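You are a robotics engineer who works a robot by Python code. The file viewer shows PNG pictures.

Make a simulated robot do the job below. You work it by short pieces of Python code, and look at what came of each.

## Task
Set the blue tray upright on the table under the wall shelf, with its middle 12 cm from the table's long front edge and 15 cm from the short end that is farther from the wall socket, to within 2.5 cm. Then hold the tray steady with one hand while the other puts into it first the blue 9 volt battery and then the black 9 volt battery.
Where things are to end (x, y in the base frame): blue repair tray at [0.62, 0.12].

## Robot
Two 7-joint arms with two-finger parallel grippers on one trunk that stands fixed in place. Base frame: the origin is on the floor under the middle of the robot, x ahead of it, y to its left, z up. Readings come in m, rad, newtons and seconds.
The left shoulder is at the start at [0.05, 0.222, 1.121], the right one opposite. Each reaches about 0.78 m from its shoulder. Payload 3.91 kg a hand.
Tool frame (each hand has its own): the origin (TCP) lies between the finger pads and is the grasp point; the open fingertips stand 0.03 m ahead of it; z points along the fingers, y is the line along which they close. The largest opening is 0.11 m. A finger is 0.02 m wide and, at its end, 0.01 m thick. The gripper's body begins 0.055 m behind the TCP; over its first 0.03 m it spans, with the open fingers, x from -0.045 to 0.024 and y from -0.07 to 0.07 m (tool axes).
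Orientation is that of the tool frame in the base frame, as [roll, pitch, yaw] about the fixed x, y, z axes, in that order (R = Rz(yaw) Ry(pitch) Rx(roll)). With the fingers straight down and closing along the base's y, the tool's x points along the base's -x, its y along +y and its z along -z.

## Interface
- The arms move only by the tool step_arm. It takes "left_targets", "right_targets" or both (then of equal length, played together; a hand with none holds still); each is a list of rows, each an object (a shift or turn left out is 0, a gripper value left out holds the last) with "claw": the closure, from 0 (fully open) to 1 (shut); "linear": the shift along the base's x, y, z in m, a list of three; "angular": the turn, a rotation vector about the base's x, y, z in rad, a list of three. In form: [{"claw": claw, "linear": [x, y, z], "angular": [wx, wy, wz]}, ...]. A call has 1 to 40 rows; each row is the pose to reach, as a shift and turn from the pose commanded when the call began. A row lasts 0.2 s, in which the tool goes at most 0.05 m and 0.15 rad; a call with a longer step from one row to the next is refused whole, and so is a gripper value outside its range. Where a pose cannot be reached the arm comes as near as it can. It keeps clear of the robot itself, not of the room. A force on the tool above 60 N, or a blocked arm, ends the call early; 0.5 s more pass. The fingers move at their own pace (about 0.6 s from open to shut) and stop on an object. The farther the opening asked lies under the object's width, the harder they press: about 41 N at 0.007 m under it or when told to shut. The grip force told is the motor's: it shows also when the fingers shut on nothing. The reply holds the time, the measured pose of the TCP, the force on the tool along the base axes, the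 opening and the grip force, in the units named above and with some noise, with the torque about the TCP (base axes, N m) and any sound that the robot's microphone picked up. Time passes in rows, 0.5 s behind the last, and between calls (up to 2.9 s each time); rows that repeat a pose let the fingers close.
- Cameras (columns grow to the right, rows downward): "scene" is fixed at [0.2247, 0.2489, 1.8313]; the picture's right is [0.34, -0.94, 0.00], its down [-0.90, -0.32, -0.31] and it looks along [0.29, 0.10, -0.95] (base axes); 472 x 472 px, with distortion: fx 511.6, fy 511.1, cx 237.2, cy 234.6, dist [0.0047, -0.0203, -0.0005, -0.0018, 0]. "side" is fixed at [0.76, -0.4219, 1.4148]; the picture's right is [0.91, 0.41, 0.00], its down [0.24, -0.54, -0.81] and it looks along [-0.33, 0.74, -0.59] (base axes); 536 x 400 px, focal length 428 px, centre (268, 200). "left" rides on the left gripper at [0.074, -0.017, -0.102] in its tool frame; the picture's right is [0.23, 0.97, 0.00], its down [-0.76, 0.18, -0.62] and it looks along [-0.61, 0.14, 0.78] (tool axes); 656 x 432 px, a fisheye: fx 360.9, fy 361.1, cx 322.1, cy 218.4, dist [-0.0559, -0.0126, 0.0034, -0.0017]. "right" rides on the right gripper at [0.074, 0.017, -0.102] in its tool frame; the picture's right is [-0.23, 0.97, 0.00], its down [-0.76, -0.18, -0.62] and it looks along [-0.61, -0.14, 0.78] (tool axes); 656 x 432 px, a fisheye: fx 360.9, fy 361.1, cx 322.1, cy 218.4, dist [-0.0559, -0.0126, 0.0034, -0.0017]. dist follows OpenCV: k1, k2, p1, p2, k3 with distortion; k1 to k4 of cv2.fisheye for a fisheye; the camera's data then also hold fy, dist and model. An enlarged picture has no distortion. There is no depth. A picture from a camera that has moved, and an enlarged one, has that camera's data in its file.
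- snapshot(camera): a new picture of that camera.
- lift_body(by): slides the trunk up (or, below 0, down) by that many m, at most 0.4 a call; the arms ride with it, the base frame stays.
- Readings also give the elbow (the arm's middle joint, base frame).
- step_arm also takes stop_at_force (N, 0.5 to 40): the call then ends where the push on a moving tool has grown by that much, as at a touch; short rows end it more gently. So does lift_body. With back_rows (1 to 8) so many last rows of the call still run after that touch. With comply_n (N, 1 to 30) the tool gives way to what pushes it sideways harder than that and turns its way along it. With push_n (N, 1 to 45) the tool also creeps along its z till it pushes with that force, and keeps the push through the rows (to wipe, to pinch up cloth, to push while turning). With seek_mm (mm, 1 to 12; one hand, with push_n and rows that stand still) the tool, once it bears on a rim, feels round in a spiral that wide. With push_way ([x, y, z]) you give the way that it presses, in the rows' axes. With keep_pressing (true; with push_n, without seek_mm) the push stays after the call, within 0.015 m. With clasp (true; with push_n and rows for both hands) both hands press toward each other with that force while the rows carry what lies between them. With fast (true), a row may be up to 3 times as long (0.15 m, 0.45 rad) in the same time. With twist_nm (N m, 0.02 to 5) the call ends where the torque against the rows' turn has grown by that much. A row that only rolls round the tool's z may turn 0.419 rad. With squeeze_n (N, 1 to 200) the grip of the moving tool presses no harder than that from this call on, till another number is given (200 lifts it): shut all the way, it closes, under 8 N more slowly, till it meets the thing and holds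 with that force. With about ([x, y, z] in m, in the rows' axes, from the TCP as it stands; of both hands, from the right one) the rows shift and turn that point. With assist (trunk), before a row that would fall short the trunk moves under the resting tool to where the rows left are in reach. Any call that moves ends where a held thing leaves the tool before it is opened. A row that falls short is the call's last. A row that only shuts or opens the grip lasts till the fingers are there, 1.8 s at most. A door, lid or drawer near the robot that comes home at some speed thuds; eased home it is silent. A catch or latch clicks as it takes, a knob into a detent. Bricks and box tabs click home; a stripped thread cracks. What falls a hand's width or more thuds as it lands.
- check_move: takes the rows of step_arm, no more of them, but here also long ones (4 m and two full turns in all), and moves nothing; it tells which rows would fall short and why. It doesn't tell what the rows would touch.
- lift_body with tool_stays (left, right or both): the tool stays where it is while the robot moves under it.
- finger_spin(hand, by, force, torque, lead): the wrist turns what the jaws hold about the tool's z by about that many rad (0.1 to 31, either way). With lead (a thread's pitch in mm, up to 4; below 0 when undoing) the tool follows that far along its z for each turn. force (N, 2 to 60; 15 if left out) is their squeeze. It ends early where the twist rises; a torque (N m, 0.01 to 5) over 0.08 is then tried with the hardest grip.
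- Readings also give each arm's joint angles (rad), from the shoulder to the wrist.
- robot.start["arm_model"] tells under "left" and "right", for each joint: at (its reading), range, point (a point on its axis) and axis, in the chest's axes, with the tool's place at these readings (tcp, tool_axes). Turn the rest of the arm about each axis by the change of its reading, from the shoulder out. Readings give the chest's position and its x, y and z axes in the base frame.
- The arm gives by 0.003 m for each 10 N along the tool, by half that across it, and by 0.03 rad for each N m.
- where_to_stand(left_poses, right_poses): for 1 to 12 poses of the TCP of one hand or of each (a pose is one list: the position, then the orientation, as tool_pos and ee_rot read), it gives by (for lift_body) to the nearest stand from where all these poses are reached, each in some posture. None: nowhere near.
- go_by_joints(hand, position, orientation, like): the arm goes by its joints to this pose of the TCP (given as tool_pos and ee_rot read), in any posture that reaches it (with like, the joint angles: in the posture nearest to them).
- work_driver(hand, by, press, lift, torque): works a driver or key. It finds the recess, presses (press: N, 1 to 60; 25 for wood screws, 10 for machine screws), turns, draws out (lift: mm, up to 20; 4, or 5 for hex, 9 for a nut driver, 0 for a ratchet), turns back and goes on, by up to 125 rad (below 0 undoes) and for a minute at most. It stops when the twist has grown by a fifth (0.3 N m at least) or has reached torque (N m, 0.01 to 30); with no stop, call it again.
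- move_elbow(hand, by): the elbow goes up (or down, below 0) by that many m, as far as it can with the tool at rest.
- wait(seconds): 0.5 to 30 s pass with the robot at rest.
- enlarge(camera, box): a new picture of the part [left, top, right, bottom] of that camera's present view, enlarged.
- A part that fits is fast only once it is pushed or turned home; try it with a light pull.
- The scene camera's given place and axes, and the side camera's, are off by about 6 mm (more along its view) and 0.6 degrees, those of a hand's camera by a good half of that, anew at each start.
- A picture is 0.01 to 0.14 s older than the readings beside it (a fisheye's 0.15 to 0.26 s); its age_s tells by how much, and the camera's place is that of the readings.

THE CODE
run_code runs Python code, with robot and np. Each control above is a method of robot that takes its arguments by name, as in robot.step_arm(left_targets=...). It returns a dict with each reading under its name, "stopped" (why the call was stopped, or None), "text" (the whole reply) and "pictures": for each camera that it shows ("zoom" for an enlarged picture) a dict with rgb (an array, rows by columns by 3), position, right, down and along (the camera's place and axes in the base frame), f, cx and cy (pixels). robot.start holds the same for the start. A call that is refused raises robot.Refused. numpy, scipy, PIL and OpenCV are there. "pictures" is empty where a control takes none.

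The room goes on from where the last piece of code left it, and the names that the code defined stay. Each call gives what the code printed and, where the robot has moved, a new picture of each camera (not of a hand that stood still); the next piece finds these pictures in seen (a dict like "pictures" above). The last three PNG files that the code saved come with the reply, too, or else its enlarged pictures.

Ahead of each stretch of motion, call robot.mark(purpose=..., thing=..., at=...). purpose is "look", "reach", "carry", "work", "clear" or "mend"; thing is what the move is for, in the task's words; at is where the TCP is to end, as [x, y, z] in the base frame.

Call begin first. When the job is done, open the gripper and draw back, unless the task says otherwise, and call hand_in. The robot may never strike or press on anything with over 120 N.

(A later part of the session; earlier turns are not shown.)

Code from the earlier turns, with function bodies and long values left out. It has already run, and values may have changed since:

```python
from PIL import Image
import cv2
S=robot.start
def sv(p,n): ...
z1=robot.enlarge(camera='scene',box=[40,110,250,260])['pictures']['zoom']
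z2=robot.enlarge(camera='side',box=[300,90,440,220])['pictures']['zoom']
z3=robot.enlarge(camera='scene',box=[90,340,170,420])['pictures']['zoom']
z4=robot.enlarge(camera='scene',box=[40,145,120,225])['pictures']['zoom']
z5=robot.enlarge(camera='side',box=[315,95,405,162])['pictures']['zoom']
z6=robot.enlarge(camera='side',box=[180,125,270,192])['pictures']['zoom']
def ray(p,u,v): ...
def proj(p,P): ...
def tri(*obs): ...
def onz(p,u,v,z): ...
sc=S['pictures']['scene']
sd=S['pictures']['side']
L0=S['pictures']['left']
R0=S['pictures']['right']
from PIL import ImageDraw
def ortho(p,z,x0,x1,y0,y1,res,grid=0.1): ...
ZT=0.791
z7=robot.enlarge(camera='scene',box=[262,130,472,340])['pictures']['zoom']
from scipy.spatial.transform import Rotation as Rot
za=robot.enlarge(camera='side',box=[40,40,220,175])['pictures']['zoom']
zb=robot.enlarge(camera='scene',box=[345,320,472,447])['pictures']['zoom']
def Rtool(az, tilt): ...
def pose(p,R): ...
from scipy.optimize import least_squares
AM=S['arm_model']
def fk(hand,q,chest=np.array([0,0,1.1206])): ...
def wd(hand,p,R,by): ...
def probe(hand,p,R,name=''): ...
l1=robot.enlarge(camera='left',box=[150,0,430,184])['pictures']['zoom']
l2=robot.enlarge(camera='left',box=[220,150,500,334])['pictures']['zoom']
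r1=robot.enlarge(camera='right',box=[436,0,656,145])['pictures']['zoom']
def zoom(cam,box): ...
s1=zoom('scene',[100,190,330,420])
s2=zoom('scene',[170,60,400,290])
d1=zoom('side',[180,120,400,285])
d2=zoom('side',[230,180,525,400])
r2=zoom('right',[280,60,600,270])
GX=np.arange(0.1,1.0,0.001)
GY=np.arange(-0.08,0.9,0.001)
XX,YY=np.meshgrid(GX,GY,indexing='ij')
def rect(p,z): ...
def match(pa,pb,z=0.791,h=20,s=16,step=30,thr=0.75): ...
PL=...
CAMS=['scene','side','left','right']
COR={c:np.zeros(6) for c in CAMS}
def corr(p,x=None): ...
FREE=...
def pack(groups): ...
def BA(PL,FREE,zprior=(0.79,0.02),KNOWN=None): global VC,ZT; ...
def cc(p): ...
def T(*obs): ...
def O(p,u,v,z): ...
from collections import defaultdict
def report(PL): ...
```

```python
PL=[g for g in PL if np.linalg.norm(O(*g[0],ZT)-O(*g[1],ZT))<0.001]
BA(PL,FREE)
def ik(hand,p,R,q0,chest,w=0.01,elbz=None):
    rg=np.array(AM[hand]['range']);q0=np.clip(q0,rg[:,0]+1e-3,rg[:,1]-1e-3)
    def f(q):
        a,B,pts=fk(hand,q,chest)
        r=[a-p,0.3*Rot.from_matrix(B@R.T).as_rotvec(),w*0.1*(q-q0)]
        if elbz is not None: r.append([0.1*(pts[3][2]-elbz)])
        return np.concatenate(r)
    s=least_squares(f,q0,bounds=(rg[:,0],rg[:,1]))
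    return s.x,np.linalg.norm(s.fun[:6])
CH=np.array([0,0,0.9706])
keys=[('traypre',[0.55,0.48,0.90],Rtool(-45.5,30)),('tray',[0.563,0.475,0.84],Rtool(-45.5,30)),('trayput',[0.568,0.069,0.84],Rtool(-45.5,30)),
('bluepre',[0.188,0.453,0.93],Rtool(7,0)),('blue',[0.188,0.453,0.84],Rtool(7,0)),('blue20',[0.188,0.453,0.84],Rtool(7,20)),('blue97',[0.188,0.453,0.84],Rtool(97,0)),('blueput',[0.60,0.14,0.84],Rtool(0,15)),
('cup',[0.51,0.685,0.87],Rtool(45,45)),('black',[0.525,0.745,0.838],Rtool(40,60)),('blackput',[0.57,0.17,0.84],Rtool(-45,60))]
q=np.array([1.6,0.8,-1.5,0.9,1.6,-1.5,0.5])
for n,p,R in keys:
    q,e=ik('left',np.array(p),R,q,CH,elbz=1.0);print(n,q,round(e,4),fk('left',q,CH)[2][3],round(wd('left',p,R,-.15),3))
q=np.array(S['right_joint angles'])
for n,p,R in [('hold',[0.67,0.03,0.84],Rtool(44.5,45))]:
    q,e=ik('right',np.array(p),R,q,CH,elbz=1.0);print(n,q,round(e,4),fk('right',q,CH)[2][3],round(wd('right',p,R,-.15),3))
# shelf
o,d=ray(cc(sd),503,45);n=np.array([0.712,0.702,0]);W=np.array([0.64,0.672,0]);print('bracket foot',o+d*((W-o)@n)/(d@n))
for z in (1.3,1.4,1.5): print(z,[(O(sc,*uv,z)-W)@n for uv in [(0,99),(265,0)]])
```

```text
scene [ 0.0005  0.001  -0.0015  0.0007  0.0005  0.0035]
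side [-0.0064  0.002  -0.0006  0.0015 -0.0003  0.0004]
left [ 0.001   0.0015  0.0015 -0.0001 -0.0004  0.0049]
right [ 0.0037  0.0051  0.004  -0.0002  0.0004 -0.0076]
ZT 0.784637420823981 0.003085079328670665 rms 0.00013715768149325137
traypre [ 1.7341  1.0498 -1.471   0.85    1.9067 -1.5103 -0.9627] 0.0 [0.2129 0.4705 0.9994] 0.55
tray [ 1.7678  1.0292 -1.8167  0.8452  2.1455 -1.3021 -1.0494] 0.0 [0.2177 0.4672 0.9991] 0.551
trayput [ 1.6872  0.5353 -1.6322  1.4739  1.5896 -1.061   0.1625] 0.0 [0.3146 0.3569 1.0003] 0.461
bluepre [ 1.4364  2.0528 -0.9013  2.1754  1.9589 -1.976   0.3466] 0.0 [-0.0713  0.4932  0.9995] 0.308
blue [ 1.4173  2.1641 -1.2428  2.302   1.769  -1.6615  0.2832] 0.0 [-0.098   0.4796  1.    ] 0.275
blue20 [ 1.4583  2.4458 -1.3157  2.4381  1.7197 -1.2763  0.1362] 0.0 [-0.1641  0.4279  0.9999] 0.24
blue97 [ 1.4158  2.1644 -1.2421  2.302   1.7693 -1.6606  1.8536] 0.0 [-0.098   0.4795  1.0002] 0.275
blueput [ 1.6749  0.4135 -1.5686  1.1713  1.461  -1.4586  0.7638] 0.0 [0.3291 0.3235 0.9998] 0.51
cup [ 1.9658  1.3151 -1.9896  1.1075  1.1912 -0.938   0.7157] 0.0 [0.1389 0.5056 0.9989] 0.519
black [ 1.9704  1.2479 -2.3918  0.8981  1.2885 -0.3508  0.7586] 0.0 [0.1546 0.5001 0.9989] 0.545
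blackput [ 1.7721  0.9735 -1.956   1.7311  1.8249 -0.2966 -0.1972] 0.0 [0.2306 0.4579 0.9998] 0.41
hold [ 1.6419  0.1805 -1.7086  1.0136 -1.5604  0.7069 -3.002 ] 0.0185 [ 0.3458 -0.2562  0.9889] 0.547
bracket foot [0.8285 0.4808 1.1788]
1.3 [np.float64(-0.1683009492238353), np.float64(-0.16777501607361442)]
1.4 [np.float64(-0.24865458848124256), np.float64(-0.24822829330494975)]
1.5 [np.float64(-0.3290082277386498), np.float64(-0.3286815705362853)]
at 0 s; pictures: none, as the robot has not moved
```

```python
def measure():
    for g in FREE[:5]: print(T(*g))
    for a,b in [((173,181),(274,168)),((376,99),(417,289)),((436,222),(257,331)),((227,309),(131,195))]:
        print(T((z1,*a),(z2,*b)))
    print('corner',O(z7,410,297,ZT),'front',O(z7,48,471,ZT),O(s1,0,471,ZT),O(s1,471,262,ZT),'side',O(z7,230,0,ZT))
    print('back edge',O(z4,0,197,ZT),O(z4,471,7,ZT),O(z1,471,31,ZT),O(z5,316,268,ZT),O(z5,464,399,ZT),O(z2,535,383,ZT))
measure()
q=np.array(S['right_joint angles'])
for ez in (1.05,1.0,0.95,0.92,0.9):
  for t in (45,55):
    p,R=[0.67,0.03,0.835],Rtool(44.5,t)
    q1,e=ik('right',np.array(p),R,q,CH,elbz=ez);print(ez,t,q1,round(e,4),fk('right',q1,CH)[2][3],round(wd('right',p,R,-.15),3))
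t1=zoom('scene',[105,110,240,245])
Image.fromarray(t1['rgb']).resize((944,944),Image.BICUBIC).save('t1.png')
```

```text
(array([0.4871, 0.428 , 0.7876]), [0.0009, 0.0007, 0.0007, 0.0006])
(array([0.1929, 0.4594, 0.8323]), [0.0006, 0.0002, 0.0004, 0.0])
(array([0.1803, 0.4576, 0.8321]), [0.0005, 0.0003, 0.0003])
(array([0.5473, 0.7636, 0.8319]), [0.0005, 0.0005])
(array([0.5152, 0.6948, 0.8835]), [0.0004, 0.0004])
(array([0.5977, 0.6562, 0.8304]), [0.0006, 0.0006])
(array([0.7451, 0.5052, 0.8331]), [0.0006, 0.0006])
(array([0.6436, 0.4058, 0.8286]), [0.0001, 0.0001])
(array([0.4952, 0.556 , 0.8313]), [0.0001, 0.0001])
corner [ 0.6341 -0.0707  0.7846] front [0.3647 0.1984 0.7846] [0.1012 0.4815 0.7846] [0.4391 0.1235 0.7846] side [0.8796 0.1731 0.7846]
back edge [0.5157 0.8172 0.7846] [0.6492 0.6832 0.7846] [0.8785 0.4529 0.7846] [0.5678 0.7654 0.7846] [0.6622 0.6667 0.7846] [0.8466 0.4883 0.7846]
1.05 45 [ 1.6606  0.1758 -1.7651  1.0135 -1.5172  0.6721 -3.002 ] 0.0185 [ 0.3456 -0.255   0.9933] 0.547
1.05 55 [ 1.6852  0.2197 -1.8957  1.0771 -1.4499  0.4024 -3.002 ] 0.0073 [ 0.3434 -0.2686  0.9978] 0.529
1.0 45 [ 1.6371  0.1794 -1.7185  1.0125 -1.5588  0.6956 -3.002 ] 0.0184 [ 0.3459 -0.2559  0.9873] 0.547
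1.0 55 [ 1.6355  0.2321 -1.7995  1.0731 -1.5336  0.4536 -3.002 ] 0.0067 [ 0.3438 -0.2717  0.985 ] 0.529
0.95 45 [ 1.6133  0.1823 -1.6714  1.0124 -1.6009  0.7191 -3.002 ] 0.0184 [ 0.3461 -0.2566  0.9811] 0.547
0.95 55 [ 1.58    0.2416 -1.6929  1.0732 -1.6259  0.5094 -3.002 ] 0.0068 [ 0.3437 -0.2742  0.9708] 0.529
0.92 45 [ 1.599   0.1837 -1.6434  1.0129 -1.626   0.7331 -3.002 ] 0.0185 [ 0.3462 -0.257   0.9775] 0.547
0.92 55 [ 1.5487  0.245  -1.6335  1.0753 -1.6773  0.5402 -3.002 ] 0.0072 [ 0.3435 -0.2751  0.9628] 0.529
0.9 45 [ 1.5896  0.1845 -1.625   1.0134 -1.6425  0.7422 -3.002 ] 0.0186 [ 0.3462 -0.2572  0.975 ] 0.547
0.9 55 [ 1.5297  0.2464 -1.5977  1.0773 -1.7083  0.5587 -3.002 ] 0.0075 [ 0.3432 -0.2754  0.958 ] 0.529
at 0 s; pictures: t1.png
```

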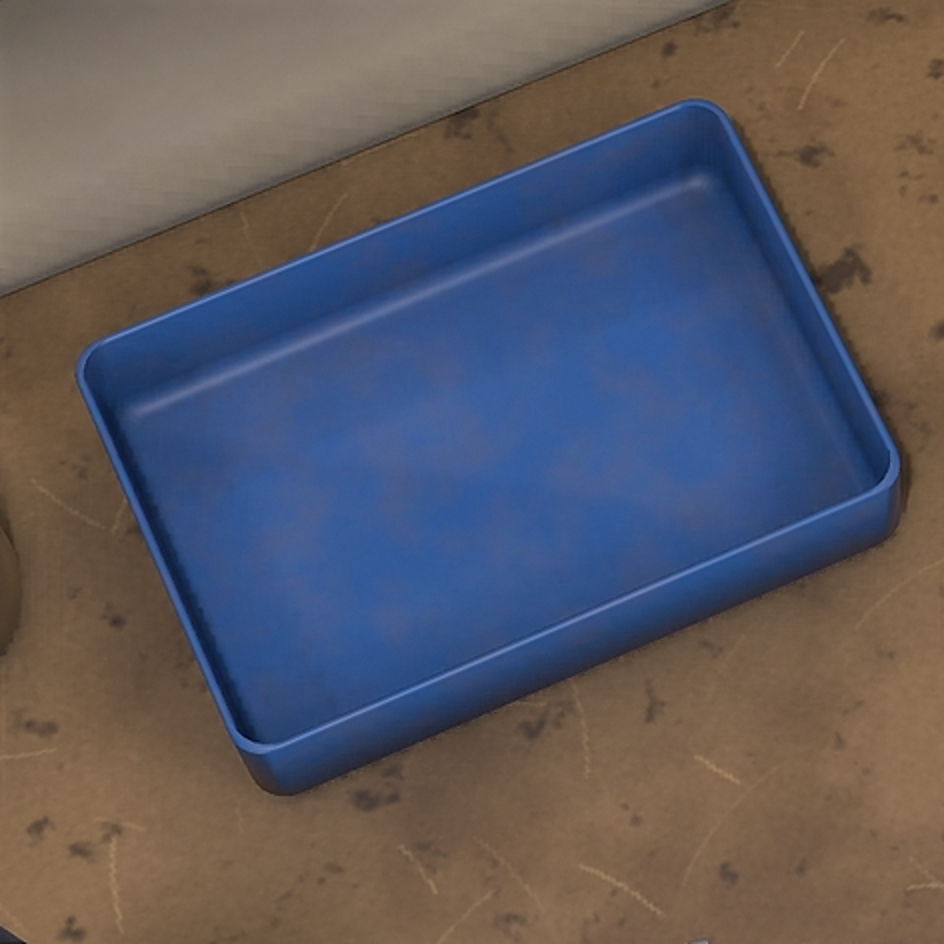

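```python
def trayfit(p,near,far,left,right,z,k=2):
    g=lambda l:np.array([O(p,(a+.5)/k-.5,(b+.5)/k-.5,z)[:2] for a,b in l])
    N,F,Lf,Rt=map(g,(near,far,left,right))
    d=(N[1]-N[0])+(F[1]-F[0]);d/=np.linalg.norm(d);n=np.array([-d[1],d[0]])
    a0,a1,b0,b1=(Lf@d).mean(),(Rt@d).mean(),(N@n).mean(),(F@n).mean()
    c=d*(a0+a1)/2+n*(b0+b1)/2
    print('tray',c,np.degrees(np.arctan2(d[1],d[0])),a1-a0,b1-b0,'near mid',c-n*(b1-b0)/2)
    return c,d,n,a1-a0,b1-b0
TL=([(300,737),(860,499)],[(120,337),(660,107)],[(88,405),(225,718)],[(735,130),(885,438)])
c,d,n,TLn,TW=trayfit(t1,*TL,0.830)
def boxpts(lo,hi): return np.array([[x,y,z] for x in (lo[0],hi[0]) for y in (lo[1],hi[1]) for z in (lo[2],hi[2])])
ED=[(0,1),(0,2),(0,4),(1,3),(1,5),(2,3),(2,6),(3,7),(4,5),(4,6),(5,7),(6,7)]
def handboxes(hand,w):
    s=1 if hand=='left' else -1
    A=np.array([[0.227*s,0.974,0],[-0.761,0.178*s,-0.623],[-0.607,0.142*s,0.782]])
    cam=boxpts([-.012,-.012,-.026],[.012,.012,-.002])@A+[0.074,-0.017*s,-0.102]
    return [cam,boxpts([-.01,w/2,-.055],[.01,w/2+.01,.03]),boxpts([-.01,-w/2-.01,-.055],[.01,-w/2,.03]),boxpts([-.024,-.06,-.1],[.024,.06,-.055]),boxpts([-.045,-.015,-.1],[-.024,.015,-.055])]
def overlay(p,boxes,name,k=2):
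    im=Image.fromarray(p['rgb']);im=im.resize((im.width*k,im.height*k),Image.BICUBIC);dr=ImageDraw.Draw(im)
    for B in boxes:
        uv=(proj(cc(p),B)+.5)*k-.5
        if len(B)==8:
            for i,j in ED: dr.line([tuple(uv[i]),tuple(uv[j])],fill=(0,255,0))
        else: dr.line([tuple(a) for a in uv],fill=(255,0,0))
    im.save(name)
def tool(r,h): return np.array(r[h+'_tool_pos']),Rot.from_euler('xyz',r[h+'_ee_rot']).as_matrix()
def hb(r,h):
    p,R=tool(r,h);return [B@R.T+p for B in handboxes(h,r[h+'_width'])]
overlay(zb,hb(S,'right'),'a.png');overlay(za,hb(S,'right'),'b.png')
Rtray=Rtool(np.degrees(np.arctan2(d[1],d[0])),35)
G=np.r_[c-n*TW/2-d*0.005,0.828]
pre=G-0.085*Rtray[:,2]-np.r_[n,0]*0.012
print(G,pre,wd('left',G,Rtray,-.16),wd('left',pre,Rtray,-.16))
CH=np.array([0,0,0.9606])
qpre,e=ik('left',pre,Rtray,np.array([1.7,1.05,-1.47,.85,1.9,-1.5,-.96]),CH,elbz=1.04);print(qpre,e)
q0=np.array(S['left_joint angles'])
for s in np.linspace(0,1,6):
    p,R,pts=fk('left',q0+(qpre-q0)*s);print(p,R[:,2],pts[3])
p0,Rl0=tool(S,'left')
print(robot.check_move(left_targets=[{'linear':list(pre+[0,0,.16]-p0),'angular':list(Rot.from_matrix(Rtray@Rl0.T).as_rotvec())}])['text'])
```

```text
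tray [0.6201 0.533 ] -44.61502044595215 0.21709150076013048 0.14680339709135148 near mid [0.5686 0.4807]
[0.565  0.4842 0.828 ] [0.5219 0.5099 0.8976] 0.553633468418626 0.5447493910656032
[ 2.216   1.1035 -2.3447  0.9009  2.4475 -1.3269 -1.1459] 1.1545039413875152e-05
[0.3004 0.4541 1.1004] [ 0.0009  0.0008 -1.    ] [0.0235 0.5012 1.2229]
[0.3246 0.4738 1.0528] [ 0.0877 -0.3366 -0.9375] [0.0273 0.5161 1.1662]
[0.3709 0.4692 1.0105] [ 0.1521 -0.5519 -0.8199] [0.0611 0.5203 1.1272]
[0.4279 0.4572 0.9886] [ 0.1933 -0.6331 -0.7496] [0.1096 0.5145 1.119 ]
[0.4827 0.4636 0.9989] [ 0.263  -0.5865 -0.7661] [0.1537 0.5009 1.1448]
[0.5219 0.5099 1.0576] [ 0.4083 -0.4028 -0.8192] [0.1757 0.4815 1.1978]
every row is in reach
at 0 s; pictures: scene, side, a.png, b.png
```

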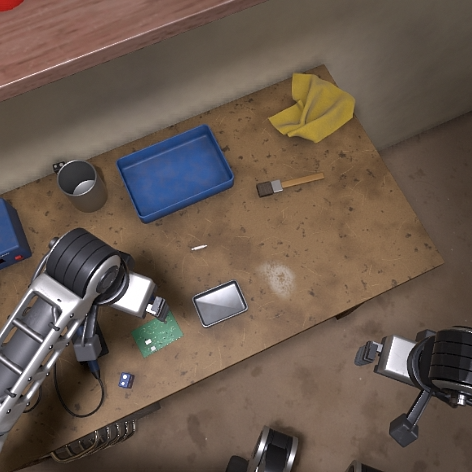

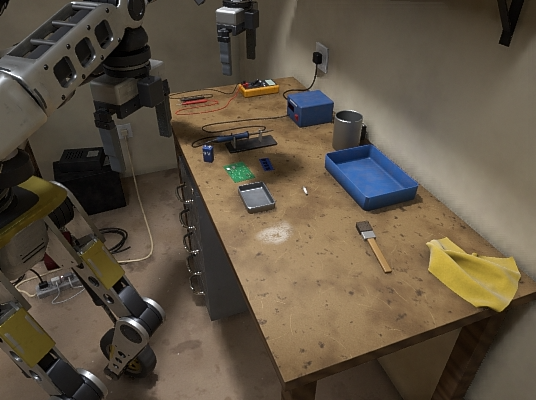

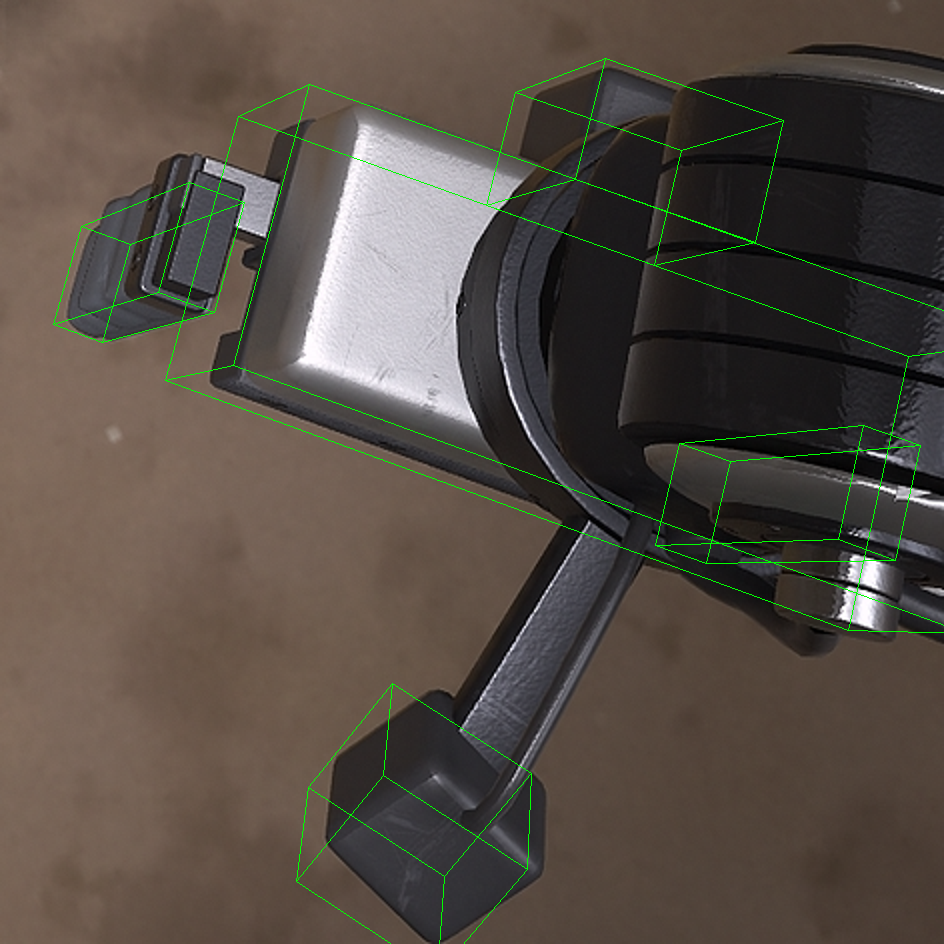

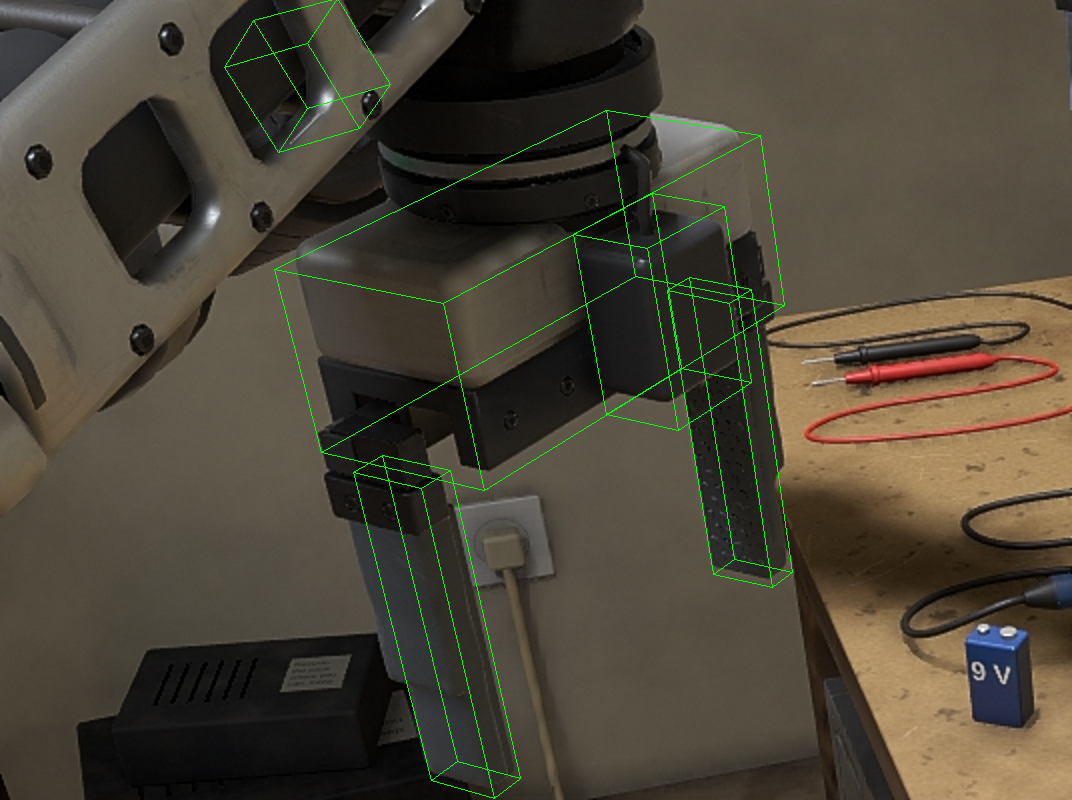

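```python
from scipy.spatial.transform import Slerp
from scipy.interpolate import PchipInterpolator
CMD={'left':(np.array(AM['left']['tcp'])+[0,0,1.1206],np.array(AM['left']['tool_axes']).T),'right':(np.array(AM['right']['tcp'])+[0,0,1.1206],np.array(AM['right']['tool_axes']).T)}
def chk(hand,wps,dz=0):
    p0,R0_=CMD[hand]
    rows=[{'linear':list(map(float,np.array(p)+[0,0,dz]-p0)),'angular':list(map(float,Rot.from_matrix(R@R0_.T).as_rotvec()))} for p,R,*_ in wps]
    try: return robot.check_move(**{hand+'_targets':rows})['text']
    except robot.Refused as e: return 'REF '+str(e)
C0=np.array([0.6341,-0.0707]);U=np.array([-0.7075,0.7067]);V=np.array([0.7067,0.7075])
def tb(u,v,z): return np.r_[C0+u*U+v*V,z]
print('target',tb(.15,.12,0))
sh=np.r_[np.array([0.616,0.120])-c,0]
up=np.array([0,0,1.])
route=[(pre,Rtray),(G,Rtray),(G+[-.015,-.015,.05],Rtray),(G+sh+.05*up,Rtray),(G+sh,Rtray),(G+sh+.08*up,Rtray),
([.187,.458,.92],Rtool(7,0)),([.187,.458,.83],Rtool(7,0)),([.187,.458,.92],Rtool(7,0)),(tb(.15,.165,.92),Rtool(7,0)),]
print(chk('left',route,.16))
for t in (15,20,25):
  route=[(pre,Rtray),(G,Rtray),(G+sh+.08*up,Rtray),
([.187,.458,.92],Rtool(7,t)),([.187,.458,.83],Rtool(7,t)),([.187,.458,.92],Rtool(7,t)),(tb(.15,.165,.92),Rtool(-10,t)),(tb(.15,.165,.835),Rtool(-10,t)),(tb(.15,.165,.92),Rtool(-10,t)),
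([.46,.63,.94],Rtool(45,45)),([.51,.69,.865],Rtool(45,45)),([.58,.61,.88],Rtool(45,45)),([.45,.69,.87],Rtool(39,61)),([.5255,.754,.831],Rtool(39,61)),([.45,.69,.93],Rtool(39,61)),(tb(.18,.1,.92),Rtool(-45,61)),(tb(.18,.1,.835),Rtool(-45,61))]
  print(t,chk('left',route,.16))
FL=np.diag([-1.,-1,1])
print(chk('right',[(tb(.04,.03,.9),Rtool(45,45)@FL),(tb(.0415,.08,.83),Rtool(45,45)@FL)],.16))
print(chk('right',[(tb(.04,.03,.9),Rtool(45,45)),(tb(.0415,.08,.83),Rtool(45,45))],.16))
```

```text
target [0.6128 0.1202 0.    ]
left hand would fall short: row 4, 5, 6, 7, 8, 9, 10 (row 4: joint 1, 2 at its end (1 is at the shoulder); short by 0.006 m and 0.0 rad; no clear posture reaches the last pose from here; it does with the tool turned by [0.07, -0.524, 0.0] rad about the base axes; with assist the robot looks for a place from which the rows are in reach)
15 left hand would fall short: row 3, 7, 8, 9, 10 (row 3: joint 1, 2 at its end (1 is at the shoulder); short by 0.005 m and 0.0 rad; another posture of the arm reaches the last pose; with assist the robot looks for a place from which the rows are in reach)
20 left hand would fall short: row 3, 7, 8, 9, 10 (row 3: joint 1, 2 at its end (1 is at the shoulder); short by 0.005 m and 0.0 rad; another posture of the arm reaches the last pose; with assist the robot looks for a place from which the rows are in reach)
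25 left hand would fall short: row 3, 7, 8, 9, 10 (row 3: joint 1, 2 at its end (1 is at the shoulder); short by 0.005 m and 0.0 rad; another posture of the arm reaches the last pose; with assist the robot looks for a place from which the rows are in reach)
every row is in reach
right hand would fall short: row 1, 2 (row 1: joint 7 at its end (1 is at the shoulder); short by 0.006 m and 0.017 rad; another posture of the arm reaches the last pose; with assist the robot looks for a place from which the rows are in reach)
at 0 s; pictures: scene, side
```

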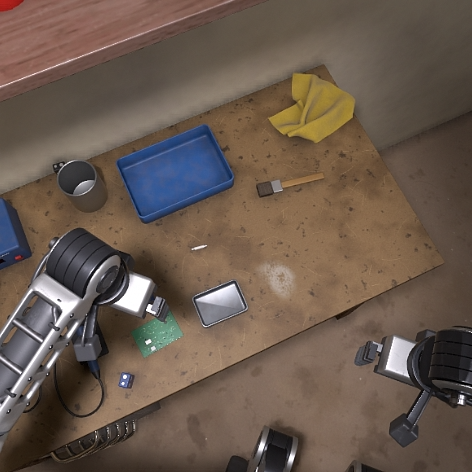

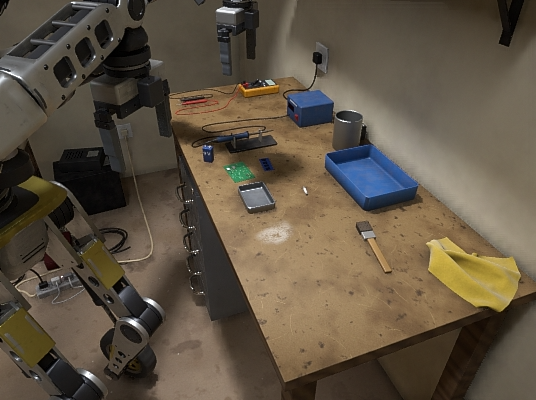

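```python
def show(r,hs=('left','right')):
    print('t',r['clock'],'stopped',r['stopped'],'chest',r['chest position'])
    for h in hs:
        print(h,'p',r[h+'_tool_pos'],'err',(np.array(r[h+'_tool_pos'])-CMD[h][0]).round(4),'rot err',Rot.from_matrix(tool(r,h)[1]@CMD[h][1].T).as_rotvec().round(3),'F',r[h+'_wrist_force'],'M',r[h+'_moment'],'w',r[h+'_width'],r[h+'_finger_force'],'\n   q',r[h+'_joint angles'],'elbow',r[h+'_elbow'])
    for l in r['text'].split('\n'):
        if not l.startswith(('left_','right_','clock','chest','trunk')): print('  >',l)
qpre,e=ik('left',pre,Rtray,np.array([1.7,1.05,-1.47,.85,1.9,-1.5,-.96]),CH,elbz=1.0);print(qpre)
robot.mark(purpose='reach',thing='blue tray',at=list(map(float,G)))
ps=pose(pre+[0,0,.16],Rtray)
r=robot.go_by_joints(hand='left',position=ps[:3],orientation=ps[3:],like=list(map(float,qpre)))
CMD['left']=(pre+[0,0,.16],Rtray);show(r)
if r['stopped'] is None and np.linalg.norm(np.array(r['left_tool_pos'])-CMD['left'][0])<0.01:
    r=robot.lift_body(by=-0.16)
    for h in CMD: CMD[h]=(CMD[h][0]-[0,0,.16],CMD[h][1])
    show(r)
```

```text
[ 1.8853  1.1728 -1.7165  0.9009  2.1034 -1.4483 -1.0411]
t 3.2 stopped None chest [0.0004, 0.0011, 1.1206]
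left p [0.5214, 0.5079, 1.0578] err [-0.0005 -0.002   0.0002] rot err [ 0.001 -0.002 -0.001] F [0.1, -0.2, -0.3] M [-0.01, 0.0, -0.02] w 0.1099 0.1 
   q [1.815, 1.176, -1.593, 0.908, 2.042, -1.471, -1.026] elbow [0.1799, 0.4877, 1.1526]
right p [0.3384, 0.0425, 1.0975] err [-0.0002 -0.0008  0.0004] rot err [-0.001  0.001 -0.001] F [0.3, -0.3, 0.9] M [-0.01, 0.03, 0.01] w 0.1103 0.1 
   q [1.829, 0.099, -1.285, 1.655, -1.278, 1.85, -1.508] elbow [0.3379, -0.2367, 1.2034]
t 5.7 stopped None chest [0.0009, 0.0001, 0.9606]
left p [0.5226, 0.5099, 0.8975] err [ 0.0007 -0.     -0.0001] rot err [ 0.001 -0.002 -0.   ] F [-0.1, 0.6, 0.3] M [-0.02, -0.01, 0.02] w 0.1099 0.1 
   q [1.822, 1.176, -1.607, 0.904, 2.049, -1.468, -1.03] elbow [0.1813, 0.4863, 0.9945]
right p [0.3387, 0.0429, 0.938] err [ 0.0001 -0.0004  0.0009] rot err [-0.001  0.001 -0.001] F [0.0, 0.9, 0.3] M [0.0, -0.01, 0.02] w 0.1103 0.1 
   q [1.833, 0.099, -1.288, 1.653, -1.274, 1.847, -1.511] elbow [0.3355, -0.2342, 1.0459]
at 6 s; pictures: scene, right, left, side
```

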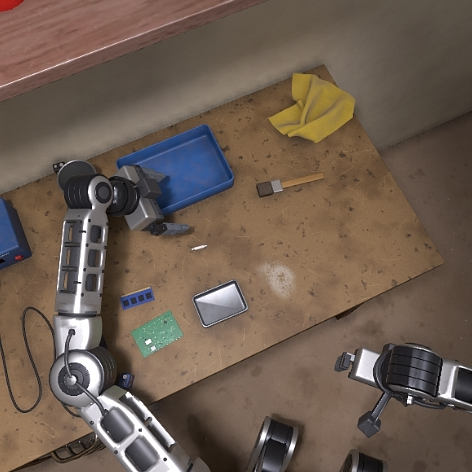

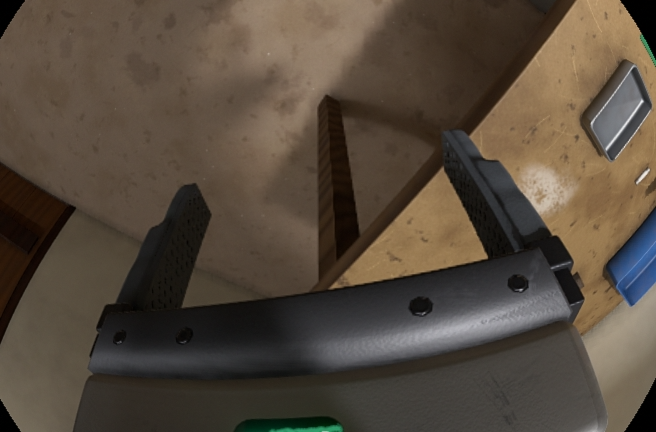

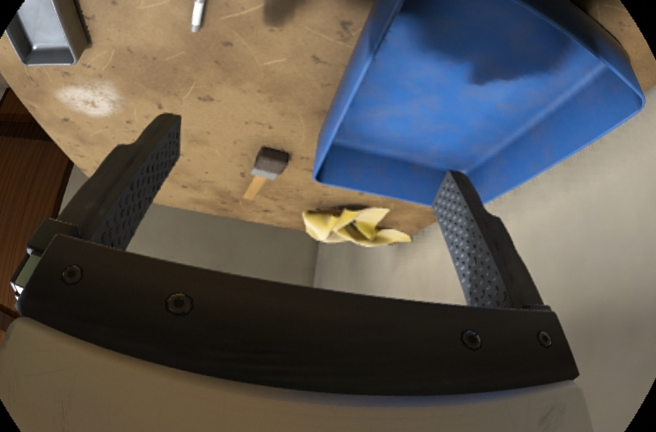

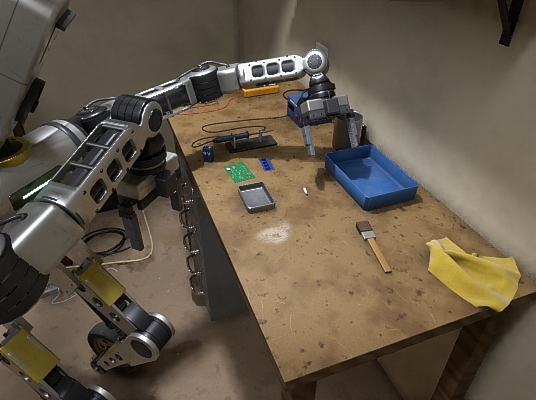

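```python
l3=zoom('left',[60,0,400,224]);l3['view']=1
m=match(s1,l3,z=ZT)+match(s2,l3,z=ZT);print(len(m),np.median([O(*o[1],ZT)-O(*o[0],ZT) for o in m],0))
PL+=m;BA(PL,FREE);PL=[g for g in PL if np.linalg.norm(O(*g[0],ZT)-O(*g[1],ZT))<0.001];BA(PL,FREE)
measure()
ZR=ZT+0.0455
c,d,n,TLn,TW=trayfit(t1,*TL,ZR)
def trayloop(c,d,z):
    n=np.array([-d[1],d[0]]);K=[c+a*d*TLn/2+b*n*TW/2 for a,b in [(-1,-1),(1,-1),(1,1),(-1,1),(-1,-1)]]
    return np.array([np.r_[K[i]+(K[i+1]-K[i])*s,z] for i in range(4) for s in np.linspace(0,1,15)])
def cur(cam,view=None):
    p=dict(seen[cam]);p['cam']=cam
    if view is not None: p['view']=view
    return p
overlay(cur('left',1),[trayloop(c,d,ZR)]+hb(r,'left')[1:3],'a.png')
G=np.r_[c-n*TW/2-d*0.008,ZR-0.002]
sh=np.r_[np.array([0.615,0.120])-c,0]
print(G,wd('left',G,Rtray,-.16))
for t in (15,):
  route=[(G,Rtray),(G+[-.015,-.015,.05],Rtray),(G+sh+.05*up,Rtray),(G+sh,Rtray),(G+sh+.08*up,Rtray),
([.187,.458,.92],Rtool(7,t)),([.187,.458,.83],Rtool(7,t)),([.187,.458,.92],Rtool(7,t)),(tb(.15,.165,.92),Rtool(-10,t)),(tb(.15,.165,.835),Rtool(-10,t)),(tb(.15,.165,.92),Rtool(-10,t)),
([.46,.63,.94],Rtool(45,45)),([.51,.69,.865],Rtool(45,45)),([.58,.61,.88],Rtool(45,45)),([.45,.69,.87],Rtool(39,61)),([.5255,.754,.831],Rtool(39,61)),([.45,.69,.93],Rtool(39,61)),(tb(.18,.1,.92),Rtool(-45,61)),(tb(.18,.1,.835),Rtool(-45,61))]
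  print(t,chk('left',route))
```

```text
65 [-0.007   0.0108  0.    ]
scene [ 0.0008  0.0005 -0.0019  0.0003 -0.0008  0.0051]
side [-0.0065  0.0017 -0.001   0.0046  0.0031 -0.    ]
left [ 0.0012  0.0022  0.0004  0.0011 -0.0003  0.0091]
right [ 0.0038  0.0057  0.0037  0.0007 -0.0004 -0.004 ]
ZT 0.7796472485183729 0.0017959215766458507 rms 0.0002547206905230906
scene [ 0.001   0.0007 -0.0017  0.     -0.0006  0.0043]
side [-0.0066  0.0019 -0.0008  0.0045  0.0033 -0.001 ]
left [ 0.0011  0.0021  0.0011  0.0013 -0.0003  0.0091]
right [ 0.0037  0.0054  0.0039  0.0005 -0.0004 -0.0042]
ZT 0.779291474542757 0.0017971138976910215 rms 0.00013486297273939326
(array([0.4898, 0.4304, 0.7823]), [0.0009, 0.0007, 0.0007, 0.0006])
(array([0.1942, 0.4618, 0.8272]), [0.0006, 0.0002, 0.0004, 0.0001])
(array([0.1815, 0.4601, 0.827 ]), [0.0005, 0.0003, 0.0003])
(array([0.5502, 0.7678, 0.8268]), [0.0005, 0.0005])
(array([0.518 , 0.6985, 0.8786]), [0.0004, 0.0004])
(array([0.6009, 0.6598, 0.8253]), [0.0006, 0.0006])
(array([0.7491, 0.508 , 0.828 ]), [0.0006, 0.0006])
(array([0.6471, 0.4081, 0.8234]), [0.0001, 0.0001])
(array([0.4979, 0.559 , 0.8262]), [0.0001, 0.0001])
corner [ 0.6375 -0.0706  0.7793] front [0.3669 0.1997 0.7793] [0.102  0.4841 0.7793] [0.4416 0.1244 0.7793] side [0.8843 0.1743 0.7793]
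back edge [0.5185 0.8216 0.7793] [0.6526 0.6869 0.7793] [0.8832 0.4556 0.7793] [0.5709 0.7695 0.7793] [0.6657 0.6703 0.7793] [0.8511 0.4912 0.7793]
tray [0.6235 0.5359] -44.60038067738931 0.218184895794656 0.14758245419539984 near mid [0.5717 0.4834]
[0.566  0.489  0.8228] 0.5571534912393737
15 every row is in reach
at 6 s; pictures: scene, side, a.png
```

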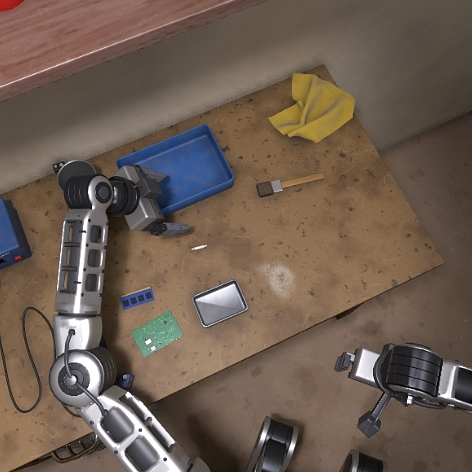

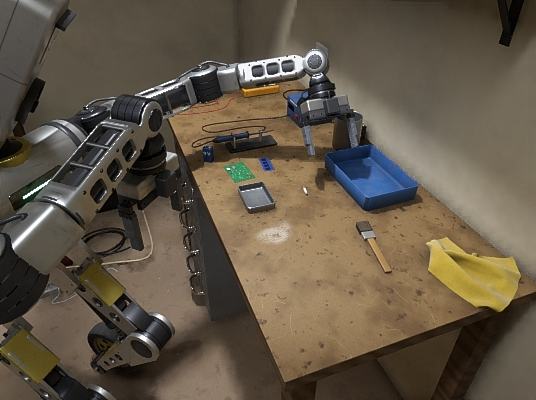

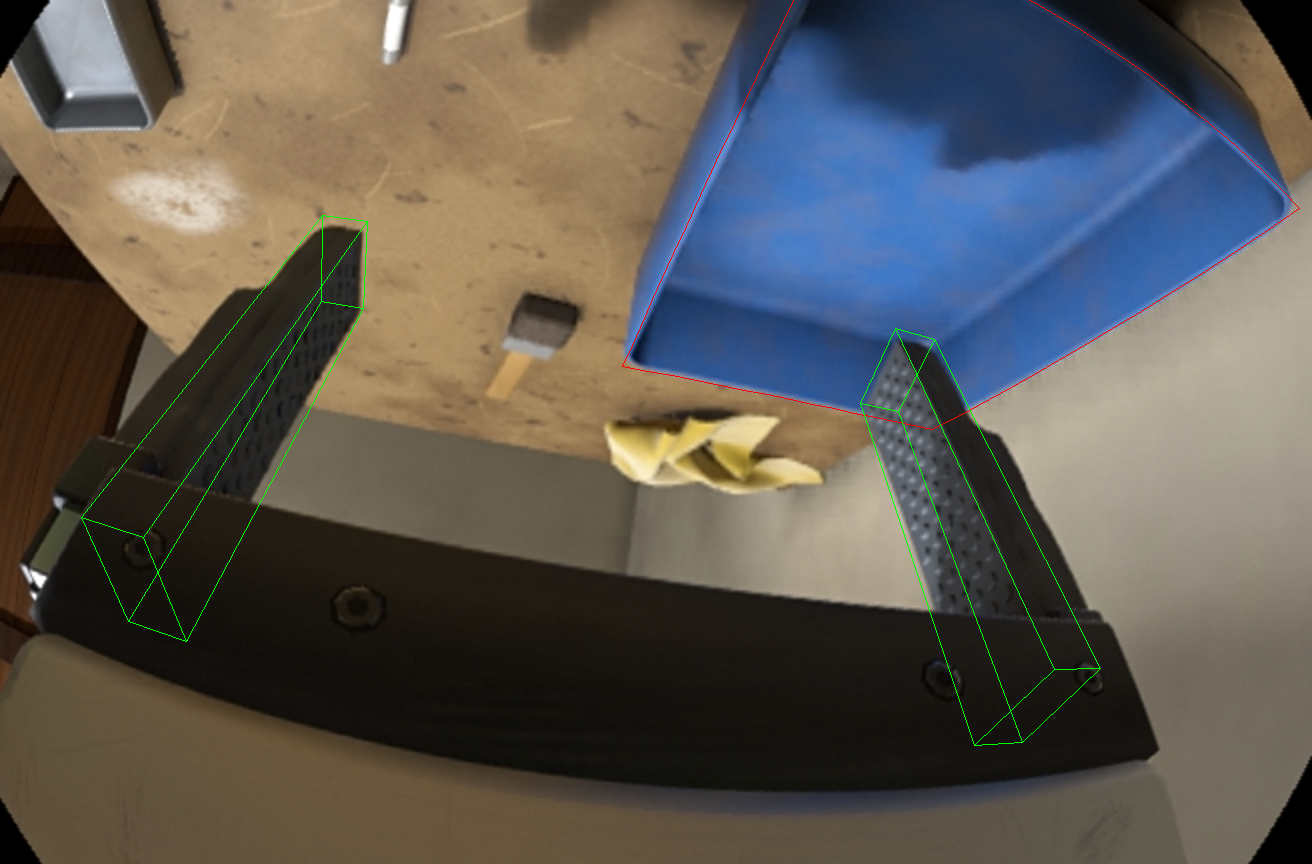

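```python
from scipy.ndimage import gaussian_filter1d
CLAW={'left':0.,'right':0.}
def plan(hand,wps,v=0.04,w=0.12,blend=0.8,ramp=2.0):
    # wps: (p,R[,claw[,speed factor]]); returns poses, one a row, on a rounded path with soft start and end
    P=[CMD[hand][0]]+[np.array(a[0],float) for a in wps];Rs=Rot.from_matrix([CMD[hand][1]]+[a[1] for a in wps])
    Cl=[CLAW[hand]]
    for a in wps: Cl.append(a[2] if len(a)>2 and a[2] is not None else Cl[-1])
    t=[0]
    for i,a in enumerate(wps):
        k=a[3] if len(a)>3 else 1
        t.append(t[-1]+max(np.linalg.norm(P[i+1]-P[i])/v,(Rs[i+1]*Rs[i].inv()).magnitude()/w,0.3)/k)
    t=np.array(t);ts=np.linspace(0,t[-1],int(t[-1]*20)+2);ts[-1]=t[-1]
    Q=Slerp(t,Rs)(ts).as_quat()
    for i in range(1,len(Q)):
        if Q[i]@Q[i-1]<0: Q[i]*=-1
    X=np.c_[np.stack([np.interp(ts,t,np.array(P)[:,k]) for k in range(3)],1),Q,np.interp(ts,t,Cl)]
    m=len(X)-1;Xp=np.r_[2*X[0]-X[:0:-1],X,2*X[-1]-X[-2::-1]]
    Xs=gaussian_filter1d(Xp,min(blend*20,m/4.5),axis=0)[m:2*m+1]
    N=int(np.ceil(t[-1]+ramp));k=(np.arange(N)+.5);sp=np.minimum(1,np.minimum(k,N-k)/ramp);s=np.cumsum(sp)/sp.sum()*t[-1]
    Y=np.stack([np.interp(s,ts,Xs[:,k]) for k in range(8)],1);Y[-1]=X[-1]
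    return [(y[:3],Rot.from_quat(y[3:7]).as_matrix(),float(np.clip(y[7],0,1))) for y in Y]
def torows(hand,poses):
    p0,R0_=CMD[hand]
    return [{'linear':list(map(float,p-p0)),'angular':list(map(float,Rot.from_matrix(R@R0_.T).as_rotvec())),'claw':float(cl)} for p,R,cl in poses]
def play(left=None,right=None,**kw):
    global r
    H={h:list(x) for h,x in (('left',left),('right',right)) if x}
    N=max(len(x) for x in H.values())
    for x in H.values(): x+=[x[-1]]*(N-len(x))
    assert N<=40,N
    r=robot.step_arm(**{h+'_targets':torows(h,x) for h,x in H.items()},**kw)
    for h,x in H.items():
        CMD[h]=(x[-1][0],x[-1][1]);CLAW[h]=x[-1][2]
        if r['stopped']: CMD[h]=(tool(r,h)[0],x[-1][1] if Rot.from_matrix(tool(r,h)[1]@x[-1][1].T).magnitude()<0.03 else tool(r,h)[1])
    print('rows',N);show(r);return r
def cw(w): return 1-w/0.11
def grip(ps,cl,n=1): return ps+[(ps[-1][0],ps[-1][1],cl)]*n
def mark(purpose,thing,at): robot.mark(purpose=purpose,thing=thing,at=[round(float(a),4) for a in at])
G=G-np.r_[n,0]*0.001
ps=plan('left',[(G-0.03*Rtray[:,2],Rtray,cw(0.05)),(G,Rtray,cw(0.03))],v=0.022)
print(chk('left',ps))
mark('reach','blue tray',G)
play(left=grip(ps,1.0,2));
```

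```text
every row is in reach
rows 9
t 8.0 stopped None chest [0.0008, 0.0001, 0.9605]
left p [0.5645, 0.489, 0.823] err [-0.0008  0.0007  0.0002] rot err [-0.     0.    -0.005] F [0.8, -0.8, 1.3] M [0.01, -0.04, 0.02] w 0.0027 41.4 
   q [1.613, 1.054, -1.58, 0.791, 2.105, -1.309, -1.108] elbow [0.2146, 0.4684, 0.9666]
right p [0.3387, 0.0428, 0.9375] err [ 0.0001 -0.0005  0.0004] rot err [-0.001  0.001 -0.001] F [0.2, -0.7, -0.3] M [-0.01, 0.01, 0.01] w 0.1103 0.0 
   q [1.831, 0.101, -1.288, 1.655, -1.276, 1.847, -1.51] elbow [0.3369, -0.2317, 1.0439]
  > left joints allow a turn about the tool's z of: [1.92, -4.189]
at 8 s; pictures: scene, left, side
```

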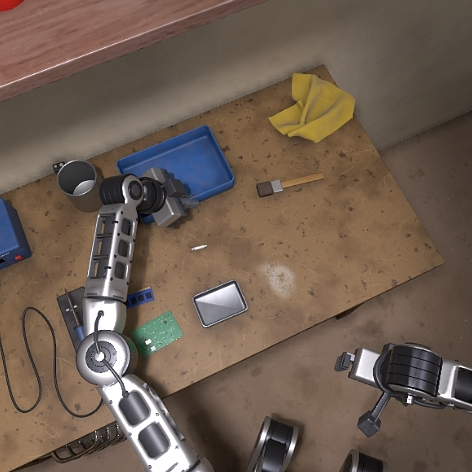

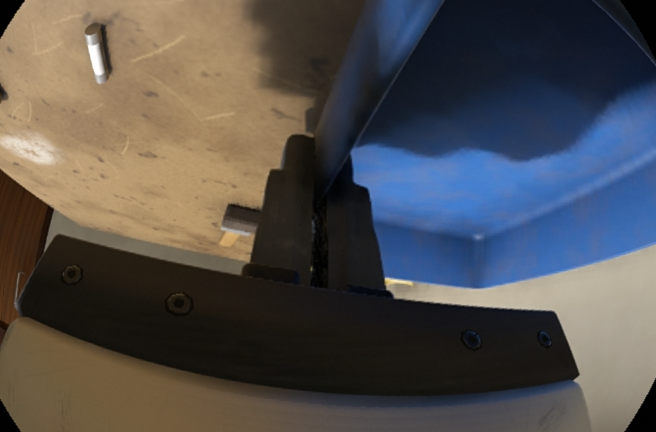

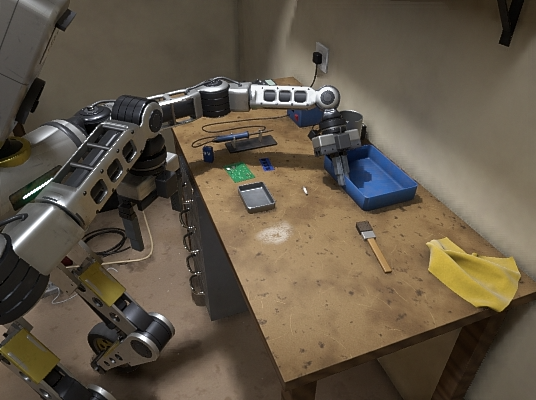

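```python
C0=np.array([0.6375,-0.0706])
sh=np.r_[np.array([0.617,0.120])-(c-0.001*n),0]
G2=G+sh
ps=plan('left',[(G+[-.012,-.014,.055],Rtray,None,.6),(G2+.055*up,Rtray),(G2+.012*up,Rtray,None,.55),(G2+.0005*up,Rtray,None,.15)],v=0.04)
print(chk('left',ps))
mark('carry','blue tray',G2)
play(left=ps);
```

```text
every row is in reach
rows 19
t 11.5 stopped stopped in row 15 (left hand): the held thing left the tool; the commanded pose is now the measured one chest [0.0008, 0.0001, 0.9601]
left p [0.559, 0.0772, 0.8618] err [0. 0. 0.] rot err [-0.002  0.001 -0.004] F [-0.2, -0.6, 0.5] M [0.02, -0.01, -0.01] w 0.0 31.1 
   q [1.817, 0.611, -1.737, 1.578, 1.656, -0.948, 0.208] elbow [0.2973, 0.3765, 1.0211]
right p [0.3387, 0.0428, 0.9375] err [ 0.0001 -0.0005  0.0004] rot err [-0.001  0.001 -0.001] F [0.4, 0.6, 0.0] M [0.03, -0.02, -0.03] w 0.1103 0.1 
   q [1.833, 0.101, -1.288, 1.653, -1.276, 1.847, -1.51] elbow [0.3369, -0.2311, 1.0442]
  > left joints allow a turn about the tool's z of: [3.142, -2.793]
  > stopped in row 15 (left hand): the held thing left the tool; the commanded pose is now the measured one
at 11 s; pictures: scene, left, side
```

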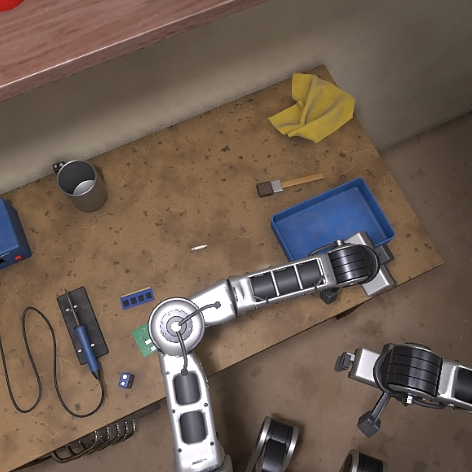

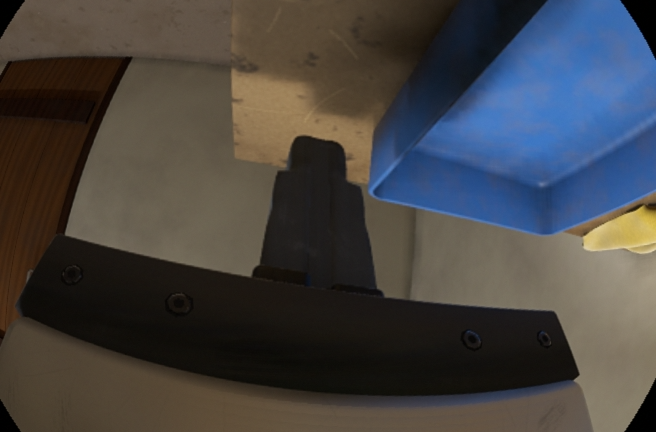

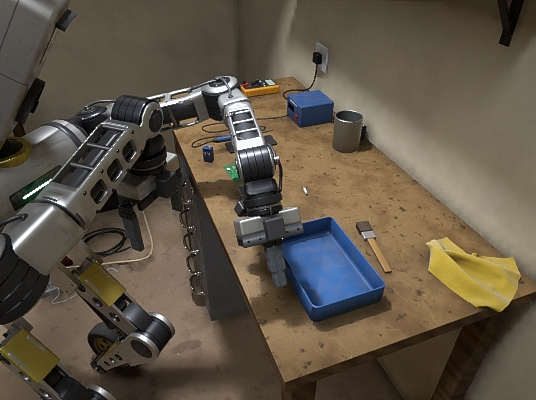

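```python
t2=zoom('scene',[255,155,415,315]);Image.fromarray(t2['rgb']).resize((944,944),Image.BICUBIC).save('t2.png')
t3=zoom('side',[250,195,430,330]);Image.fromarray(t3['rgb']).resize((1072,800),Image.BICUBIC).save('t3.png')
df=np.abs(seen['scene']['rgb'].astype(int)-sc['rgb']).max(2)
Image.fromarray(np.clip(df*4,0,255).astype(np.uint8)).resize((944,944)).save('df.png')
```

```text
at 11 s; pictures: t2.png, t3.png, df.png
```

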